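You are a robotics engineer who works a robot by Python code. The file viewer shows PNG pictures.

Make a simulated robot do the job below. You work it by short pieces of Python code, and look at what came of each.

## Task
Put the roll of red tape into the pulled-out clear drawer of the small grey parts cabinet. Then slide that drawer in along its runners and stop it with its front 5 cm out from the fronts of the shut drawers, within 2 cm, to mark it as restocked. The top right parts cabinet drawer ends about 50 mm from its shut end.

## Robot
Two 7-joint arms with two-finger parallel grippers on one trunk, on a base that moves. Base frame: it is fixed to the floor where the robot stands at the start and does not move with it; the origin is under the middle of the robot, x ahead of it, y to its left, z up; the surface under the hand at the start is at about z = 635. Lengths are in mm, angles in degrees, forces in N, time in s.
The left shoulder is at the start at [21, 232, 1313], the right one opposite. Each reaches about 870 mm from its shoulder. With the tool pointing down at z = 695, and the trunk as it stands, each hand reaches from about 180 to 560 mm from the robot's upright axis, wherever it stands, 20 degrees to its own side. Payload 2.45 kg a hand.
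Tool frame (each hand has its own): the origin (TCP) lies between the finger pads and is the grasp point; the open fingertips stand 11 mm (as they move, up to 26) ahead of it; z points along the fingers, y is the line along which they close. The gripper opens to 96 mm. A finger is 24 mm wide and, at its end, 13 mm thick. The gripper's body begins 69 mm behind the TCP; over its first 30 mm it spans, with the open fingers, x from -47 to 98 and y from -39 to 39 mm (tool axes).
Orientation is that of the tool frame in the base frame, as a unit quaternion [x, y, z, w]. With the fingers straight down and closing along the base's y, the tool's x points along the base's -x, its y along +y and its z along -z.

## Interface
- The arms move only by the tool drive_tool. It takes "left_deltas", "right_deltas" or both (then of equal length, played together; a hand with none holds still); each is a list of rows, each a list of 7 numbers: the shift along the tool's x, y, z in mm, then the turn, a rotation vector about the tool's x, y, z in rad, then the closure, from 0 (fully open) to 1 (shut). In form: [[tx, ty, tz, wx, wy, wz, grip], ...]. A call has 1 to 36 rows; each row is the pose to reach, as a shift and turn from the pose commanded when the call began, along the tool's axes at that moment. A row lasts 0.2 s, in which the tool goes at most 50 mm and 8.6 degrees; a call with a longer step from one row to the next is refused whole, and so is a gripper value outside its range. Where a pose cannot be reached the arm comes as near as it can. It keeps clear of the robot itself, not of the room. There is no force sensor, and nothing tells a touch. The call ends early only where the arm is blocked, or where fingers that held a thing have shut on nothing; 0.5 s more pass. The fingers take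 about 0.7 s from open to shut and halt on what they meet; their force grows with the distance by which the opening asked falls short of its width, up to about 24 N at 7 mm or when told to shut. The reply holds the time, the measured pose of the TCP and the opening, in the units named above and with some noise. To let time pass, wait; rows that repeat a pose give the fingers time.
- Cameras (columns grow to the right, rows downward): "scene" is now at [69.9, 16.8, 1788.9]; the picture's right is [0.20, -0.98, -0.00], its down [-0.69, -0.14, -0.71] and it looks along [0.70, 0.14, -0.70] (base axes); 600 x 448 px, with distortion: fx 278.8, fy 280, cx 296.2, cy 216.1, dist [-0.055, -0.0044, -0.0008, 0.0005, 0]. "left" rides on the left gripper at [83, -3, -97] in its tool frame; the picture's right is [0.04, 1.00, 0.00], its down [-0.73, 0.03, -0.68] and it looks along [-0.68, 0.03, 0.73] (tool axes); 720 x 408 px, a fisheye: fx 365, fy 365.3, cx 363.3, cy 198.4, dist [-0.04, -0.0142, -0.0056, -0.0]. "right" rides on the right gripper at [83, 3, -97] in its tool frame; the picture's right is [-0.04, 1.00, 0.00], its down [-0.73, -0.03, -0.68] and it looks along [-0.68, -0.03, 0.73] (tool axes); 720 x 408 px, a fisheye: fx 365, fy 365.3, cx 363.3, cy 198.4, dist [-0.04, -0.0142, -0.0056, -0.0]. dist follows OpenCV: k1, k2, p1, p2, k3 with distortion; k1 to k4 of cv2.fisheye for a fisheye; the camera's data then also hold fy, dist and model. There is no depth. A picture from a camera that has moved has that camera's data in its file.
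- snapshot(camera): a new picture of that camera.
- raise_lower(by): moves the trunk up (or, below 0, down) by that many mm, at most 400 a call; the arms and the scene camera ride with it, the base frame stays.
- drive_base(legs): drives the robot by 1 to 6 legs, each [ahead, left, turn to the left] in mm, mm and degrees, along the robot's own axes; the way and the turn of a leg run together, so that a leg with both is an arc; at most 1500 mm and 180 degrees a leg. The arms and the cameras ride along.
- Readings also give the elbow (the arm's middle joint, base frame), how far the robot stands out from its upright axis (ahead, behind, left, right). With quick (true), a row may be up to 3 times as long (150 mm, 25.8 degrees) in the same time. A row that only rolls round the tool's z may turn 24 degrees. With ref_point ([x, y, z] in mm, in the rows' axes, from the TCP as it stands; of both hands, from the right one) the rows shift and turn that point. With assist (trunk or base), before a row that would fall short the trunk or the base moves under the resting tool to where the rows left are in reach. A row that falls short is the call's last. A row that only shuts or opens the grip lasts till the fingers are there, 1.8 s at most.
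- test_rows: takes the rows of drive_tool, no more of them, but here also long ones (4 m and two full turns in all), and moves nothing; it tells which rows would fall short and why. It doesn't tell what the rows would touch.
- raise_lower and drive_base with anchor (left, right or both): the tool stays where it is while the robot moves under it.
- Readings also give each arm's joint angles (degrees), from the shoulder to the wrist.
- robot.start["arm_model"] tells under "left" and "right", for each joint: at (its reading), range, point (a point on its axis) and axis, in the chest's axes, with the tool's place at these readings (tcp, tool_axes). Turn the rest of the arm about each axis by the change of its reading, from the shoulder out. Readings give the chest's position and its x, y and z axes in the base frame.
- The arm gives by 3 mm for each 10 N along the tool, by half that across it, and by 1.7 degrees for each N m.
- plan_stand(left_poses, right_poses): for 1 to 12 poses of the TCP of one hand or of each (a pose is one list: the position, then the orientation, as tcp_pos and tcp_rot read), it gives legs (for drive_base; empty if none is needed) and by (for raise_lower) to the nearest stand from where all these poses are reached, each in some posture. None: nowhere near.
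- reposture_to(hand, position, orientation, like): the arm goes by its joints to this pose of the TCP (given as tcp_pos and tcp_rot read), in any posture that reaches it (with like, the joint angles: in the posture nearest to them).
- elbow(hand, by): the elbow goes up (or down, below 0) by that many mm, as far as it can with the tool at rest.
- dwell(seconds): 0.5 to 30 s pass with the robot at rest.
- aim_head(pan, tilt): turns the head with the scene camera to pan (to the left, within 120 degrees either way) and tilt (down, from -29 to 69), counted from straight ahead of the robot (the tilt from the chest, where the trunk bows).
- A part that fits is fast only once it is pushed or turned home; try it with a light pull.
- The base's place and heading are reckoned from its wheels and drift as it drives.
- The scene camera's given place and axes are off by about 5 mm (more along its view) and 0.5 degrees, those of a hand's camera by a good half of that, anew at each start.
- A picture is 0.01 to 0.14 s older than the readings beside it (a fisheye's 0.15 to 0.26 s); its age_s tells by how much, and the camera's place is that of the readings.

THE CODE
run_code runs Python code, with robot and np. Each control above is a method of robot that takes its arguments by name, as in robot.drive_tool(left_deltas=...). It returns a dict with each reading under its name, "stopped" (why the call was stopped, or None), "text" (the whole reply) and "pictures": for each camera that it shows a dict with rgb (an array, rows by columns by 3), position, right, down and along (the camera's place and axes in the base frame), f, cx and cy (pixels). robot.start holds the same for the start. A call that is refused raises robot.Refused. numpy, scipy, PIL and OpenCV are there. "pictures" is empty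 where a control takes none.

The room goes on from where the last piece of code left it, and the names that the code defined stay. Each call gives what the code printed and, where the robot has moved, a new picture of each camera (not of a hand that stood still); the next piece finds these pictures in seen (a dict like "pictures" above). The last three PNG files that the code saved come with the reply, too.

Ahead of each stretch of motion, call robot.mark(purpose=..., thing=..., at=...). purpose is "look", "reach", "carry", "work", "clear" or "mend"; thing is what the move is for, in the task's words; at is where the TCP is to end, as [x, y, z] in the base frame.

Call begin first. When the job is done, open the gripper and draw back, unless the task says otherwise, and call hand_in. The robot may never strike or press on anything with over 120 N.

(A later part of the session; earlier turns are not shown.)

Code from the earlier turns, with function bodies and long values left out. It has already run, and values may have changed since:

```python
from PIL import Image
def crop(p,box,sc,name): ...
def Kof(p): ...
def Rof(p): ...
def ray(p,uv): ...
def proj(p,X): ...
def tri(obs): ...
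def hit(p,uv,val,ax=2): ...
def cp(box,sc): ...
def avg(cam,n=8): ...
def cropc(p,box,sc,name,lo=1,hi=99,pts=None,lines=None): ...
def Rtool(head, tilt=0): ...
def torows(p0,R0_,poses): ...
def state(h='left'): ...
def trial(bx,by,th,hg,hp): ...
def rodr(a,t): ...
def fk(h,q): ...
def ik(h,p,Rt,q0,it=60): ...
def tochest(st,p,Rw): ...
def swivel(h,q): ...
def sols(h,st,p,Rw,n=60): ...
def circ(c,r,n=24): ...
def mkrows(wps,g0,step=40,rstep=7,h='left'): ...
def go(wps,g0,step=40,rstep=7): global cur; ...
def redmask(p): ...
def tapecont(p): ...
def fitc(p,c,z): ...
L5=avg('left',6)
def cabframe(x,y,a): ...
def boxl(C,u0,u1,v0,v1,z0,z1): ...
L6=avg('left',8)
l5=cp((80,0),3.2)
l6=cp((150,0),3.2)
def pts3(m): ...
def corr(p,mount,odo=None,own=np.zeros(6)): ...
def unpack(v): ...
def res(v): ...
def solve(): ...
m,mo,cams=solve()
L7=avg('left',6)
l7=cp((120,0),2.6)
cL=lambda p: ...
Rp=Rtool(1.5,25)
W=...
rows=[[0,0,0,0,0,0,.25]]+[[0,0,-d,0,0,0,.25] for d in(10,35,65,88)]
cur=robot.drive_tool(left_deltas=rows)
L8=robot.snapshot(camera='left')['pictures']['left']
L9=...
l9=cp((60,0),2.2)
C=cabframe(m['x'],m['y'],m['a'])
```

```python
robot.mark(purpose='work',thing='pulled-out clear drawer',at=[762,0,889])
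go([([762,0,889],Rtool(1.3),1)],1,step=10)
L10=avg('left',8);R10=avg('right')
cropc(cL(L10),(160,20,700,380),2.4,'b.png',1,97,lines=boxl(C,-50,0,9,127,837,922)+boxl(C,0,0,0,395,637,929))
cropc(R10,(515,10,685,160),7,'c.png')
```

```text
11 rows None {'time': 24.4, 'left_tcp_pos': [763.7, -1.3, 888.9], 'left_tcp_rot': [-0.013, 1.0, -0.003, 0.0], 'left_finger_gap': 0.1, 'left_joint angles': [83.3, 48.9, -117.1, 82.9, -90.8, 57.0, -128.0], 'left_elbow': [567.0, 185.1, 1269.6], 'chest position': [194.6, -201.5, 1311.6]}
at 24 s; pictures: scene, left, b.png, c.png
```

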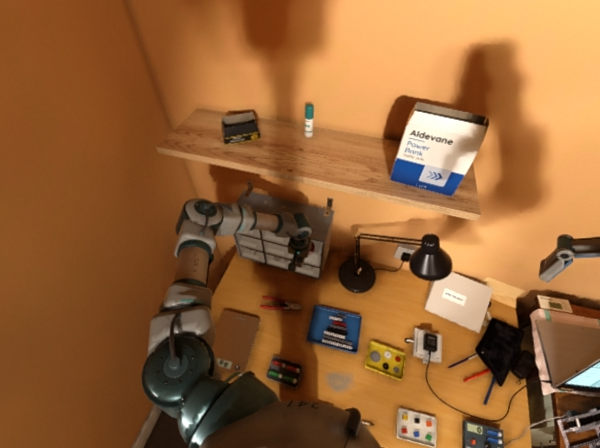

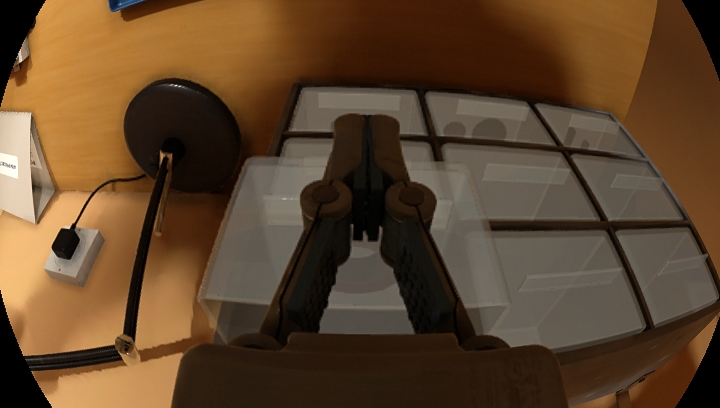

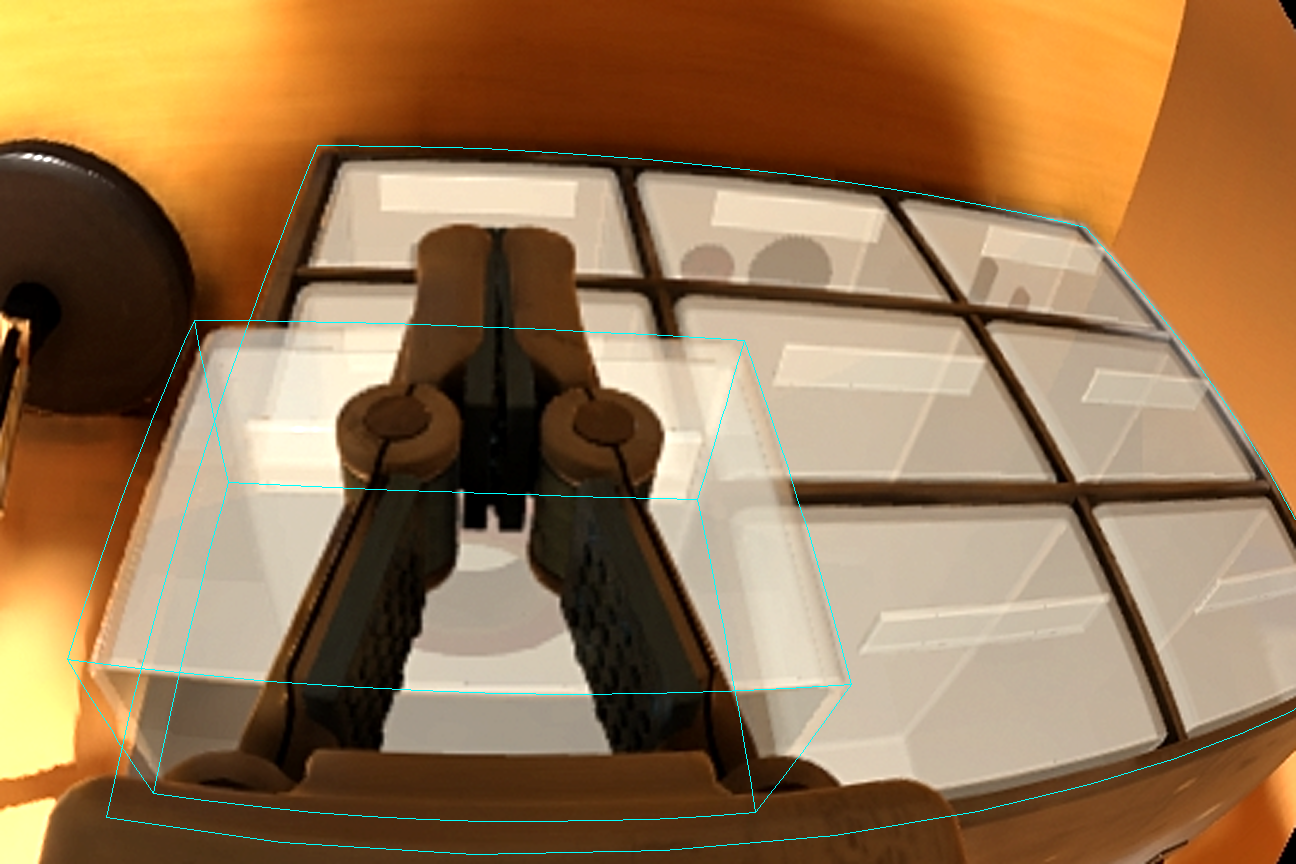

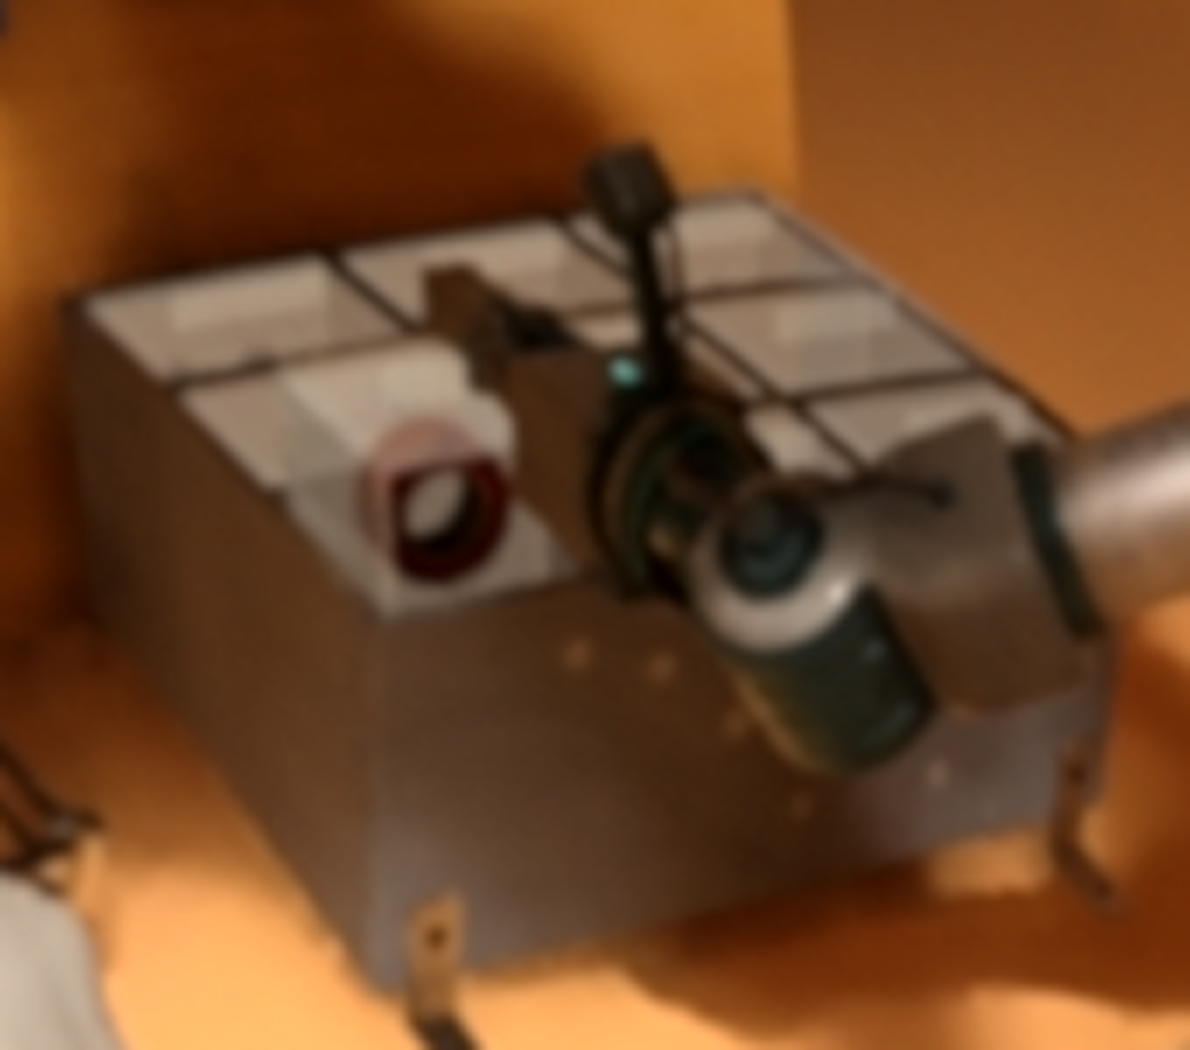

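```python
robot.mark(purpose='clear',thing='pulled-out clear drawer',at=[640,-3,1000])
go([([725,-2,895],Rtool(1.3),.85),([640,-3,1000],Rtool(1.3),0)],1)
L11=avg('left',8);R11=avg('right')
cropc(cL(L11),(250,80,620,320),3.4,'a.png',1,97)
cropc(cL(L11),(250,80,620,320),3.4,'b.png',1,97,lines=boxl(C,-50,0,9,127,837,922)+boxl(C,0,0,0,395,637,929))
cropc(R11,(515,10,685,160),7,'c.png')
```

```text
6 rows None {'time': 26.1, 'left_tcp_pos': [640.0, -2.4, 1000.1], 'left_tcp_rot': [-0.008, 1.0, 0.001, 0.002], 'left_finger_gap': 95.9, 'left_joint angles': [98.1, 66.0, -118.6, 120.7, -98.9, 70.0, -108.2], 'left_elbow': [505.8, 267.4, 1320.3], 'chest position': [194.0, -201.2, 1311.2]}
at 26 s; pictures: scene, left, a.png, b.png, c.png
```

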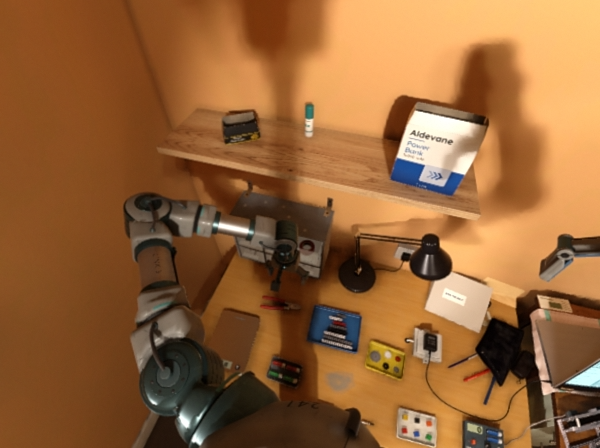

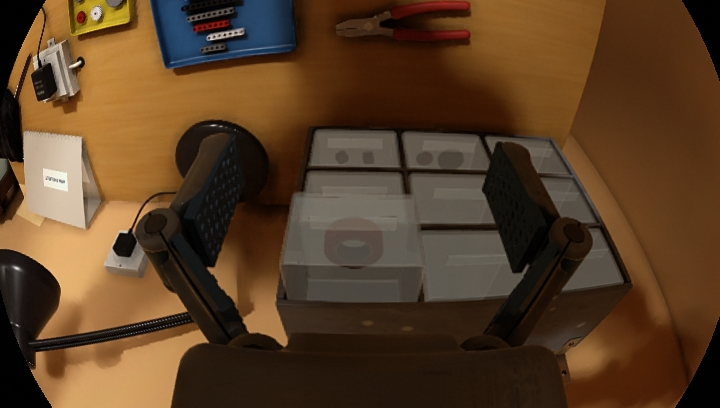

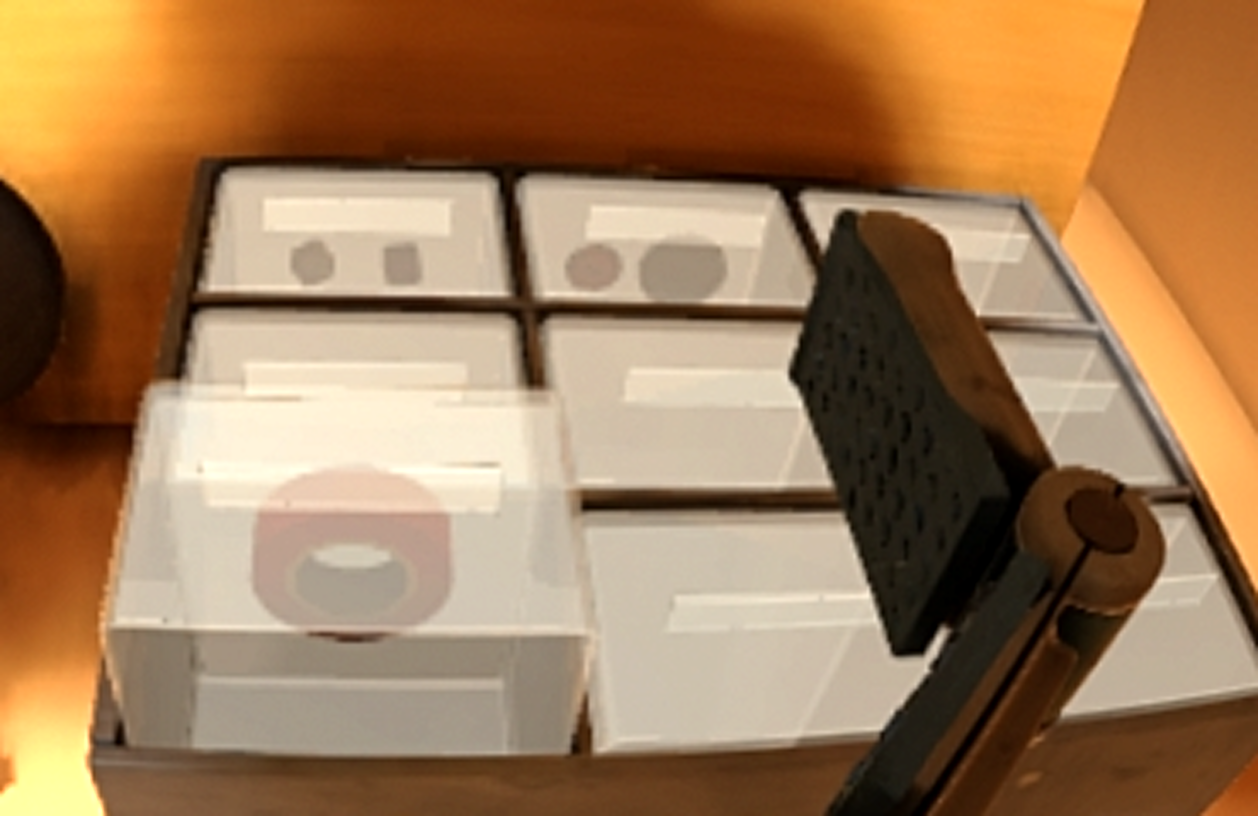

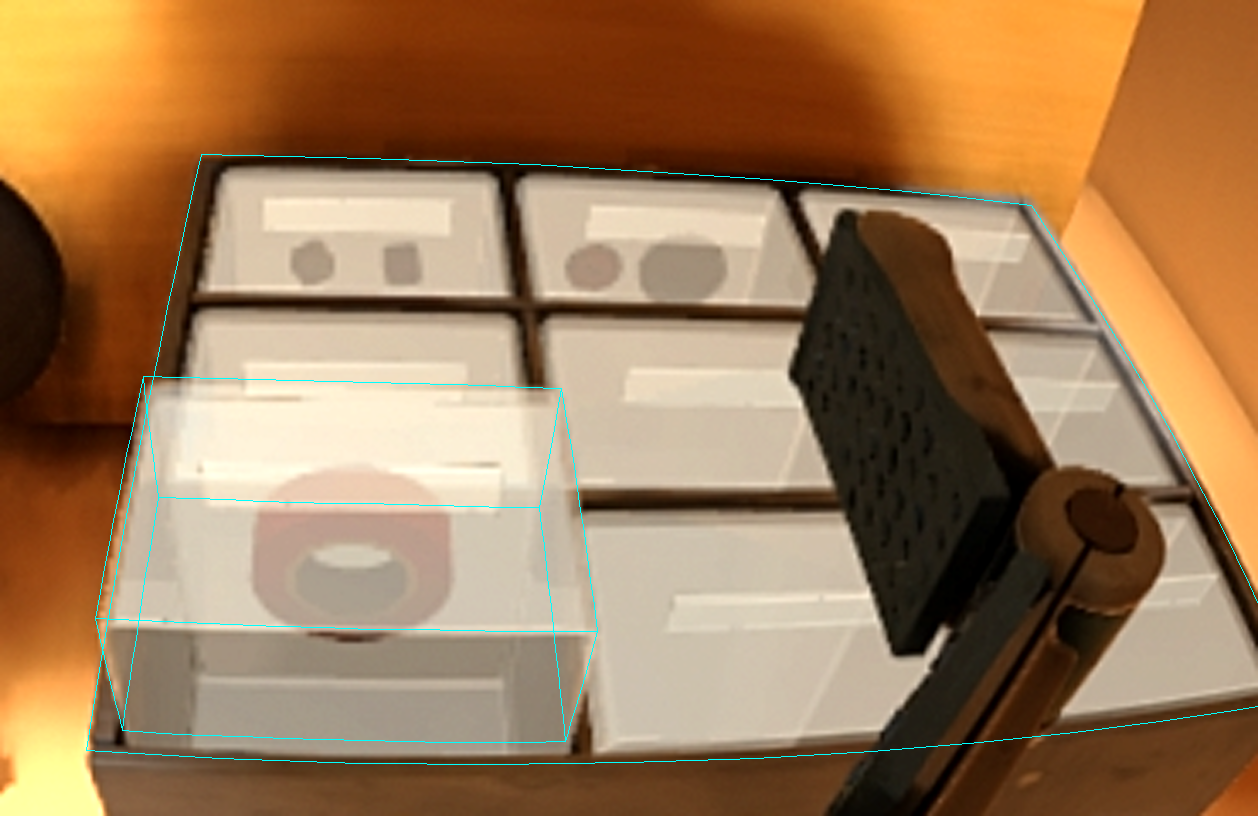

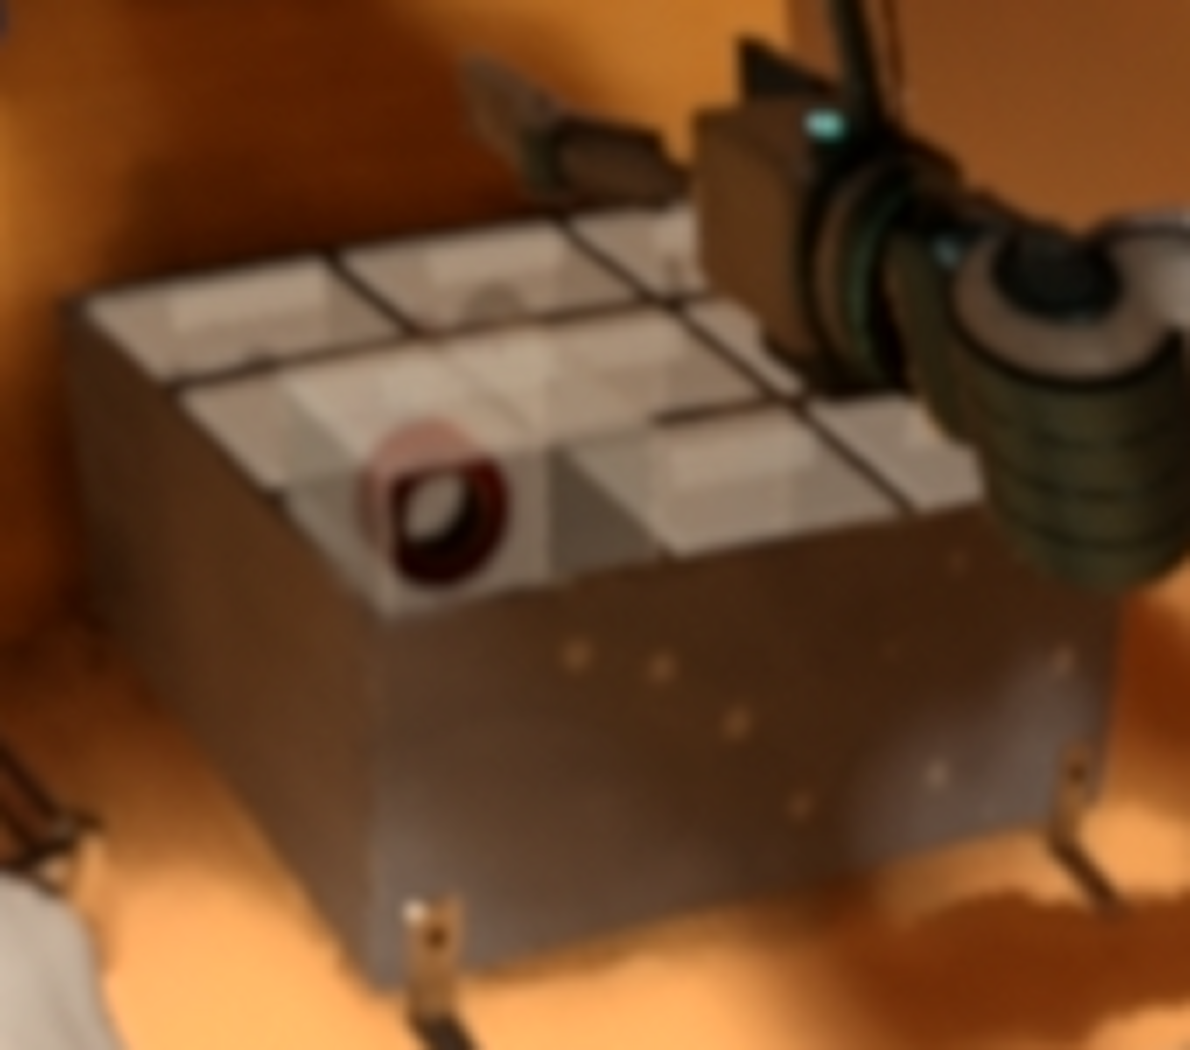

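```python
l11=cp((250,80),3.4);U=np.array([np.cos(.025),np.sin(.025),0]);p=cL(L11)
for n,a,b,z in[('tab tip',(501,466),(675,597),881.6),('tab root',(498,513),(668,632),881.6),('rim',(590,634),(598,750),921)]:
    print(n,round((hit(p,l11(*b),z)-hit(p,l11(*a),z))@U,1))
```

```text
tab tip 52.4
tab root 51.8
rim 54.0
at 26 s; pictures: none, as the robot has not moved
```

Request:
hand_in()

```text
Handed in.
```

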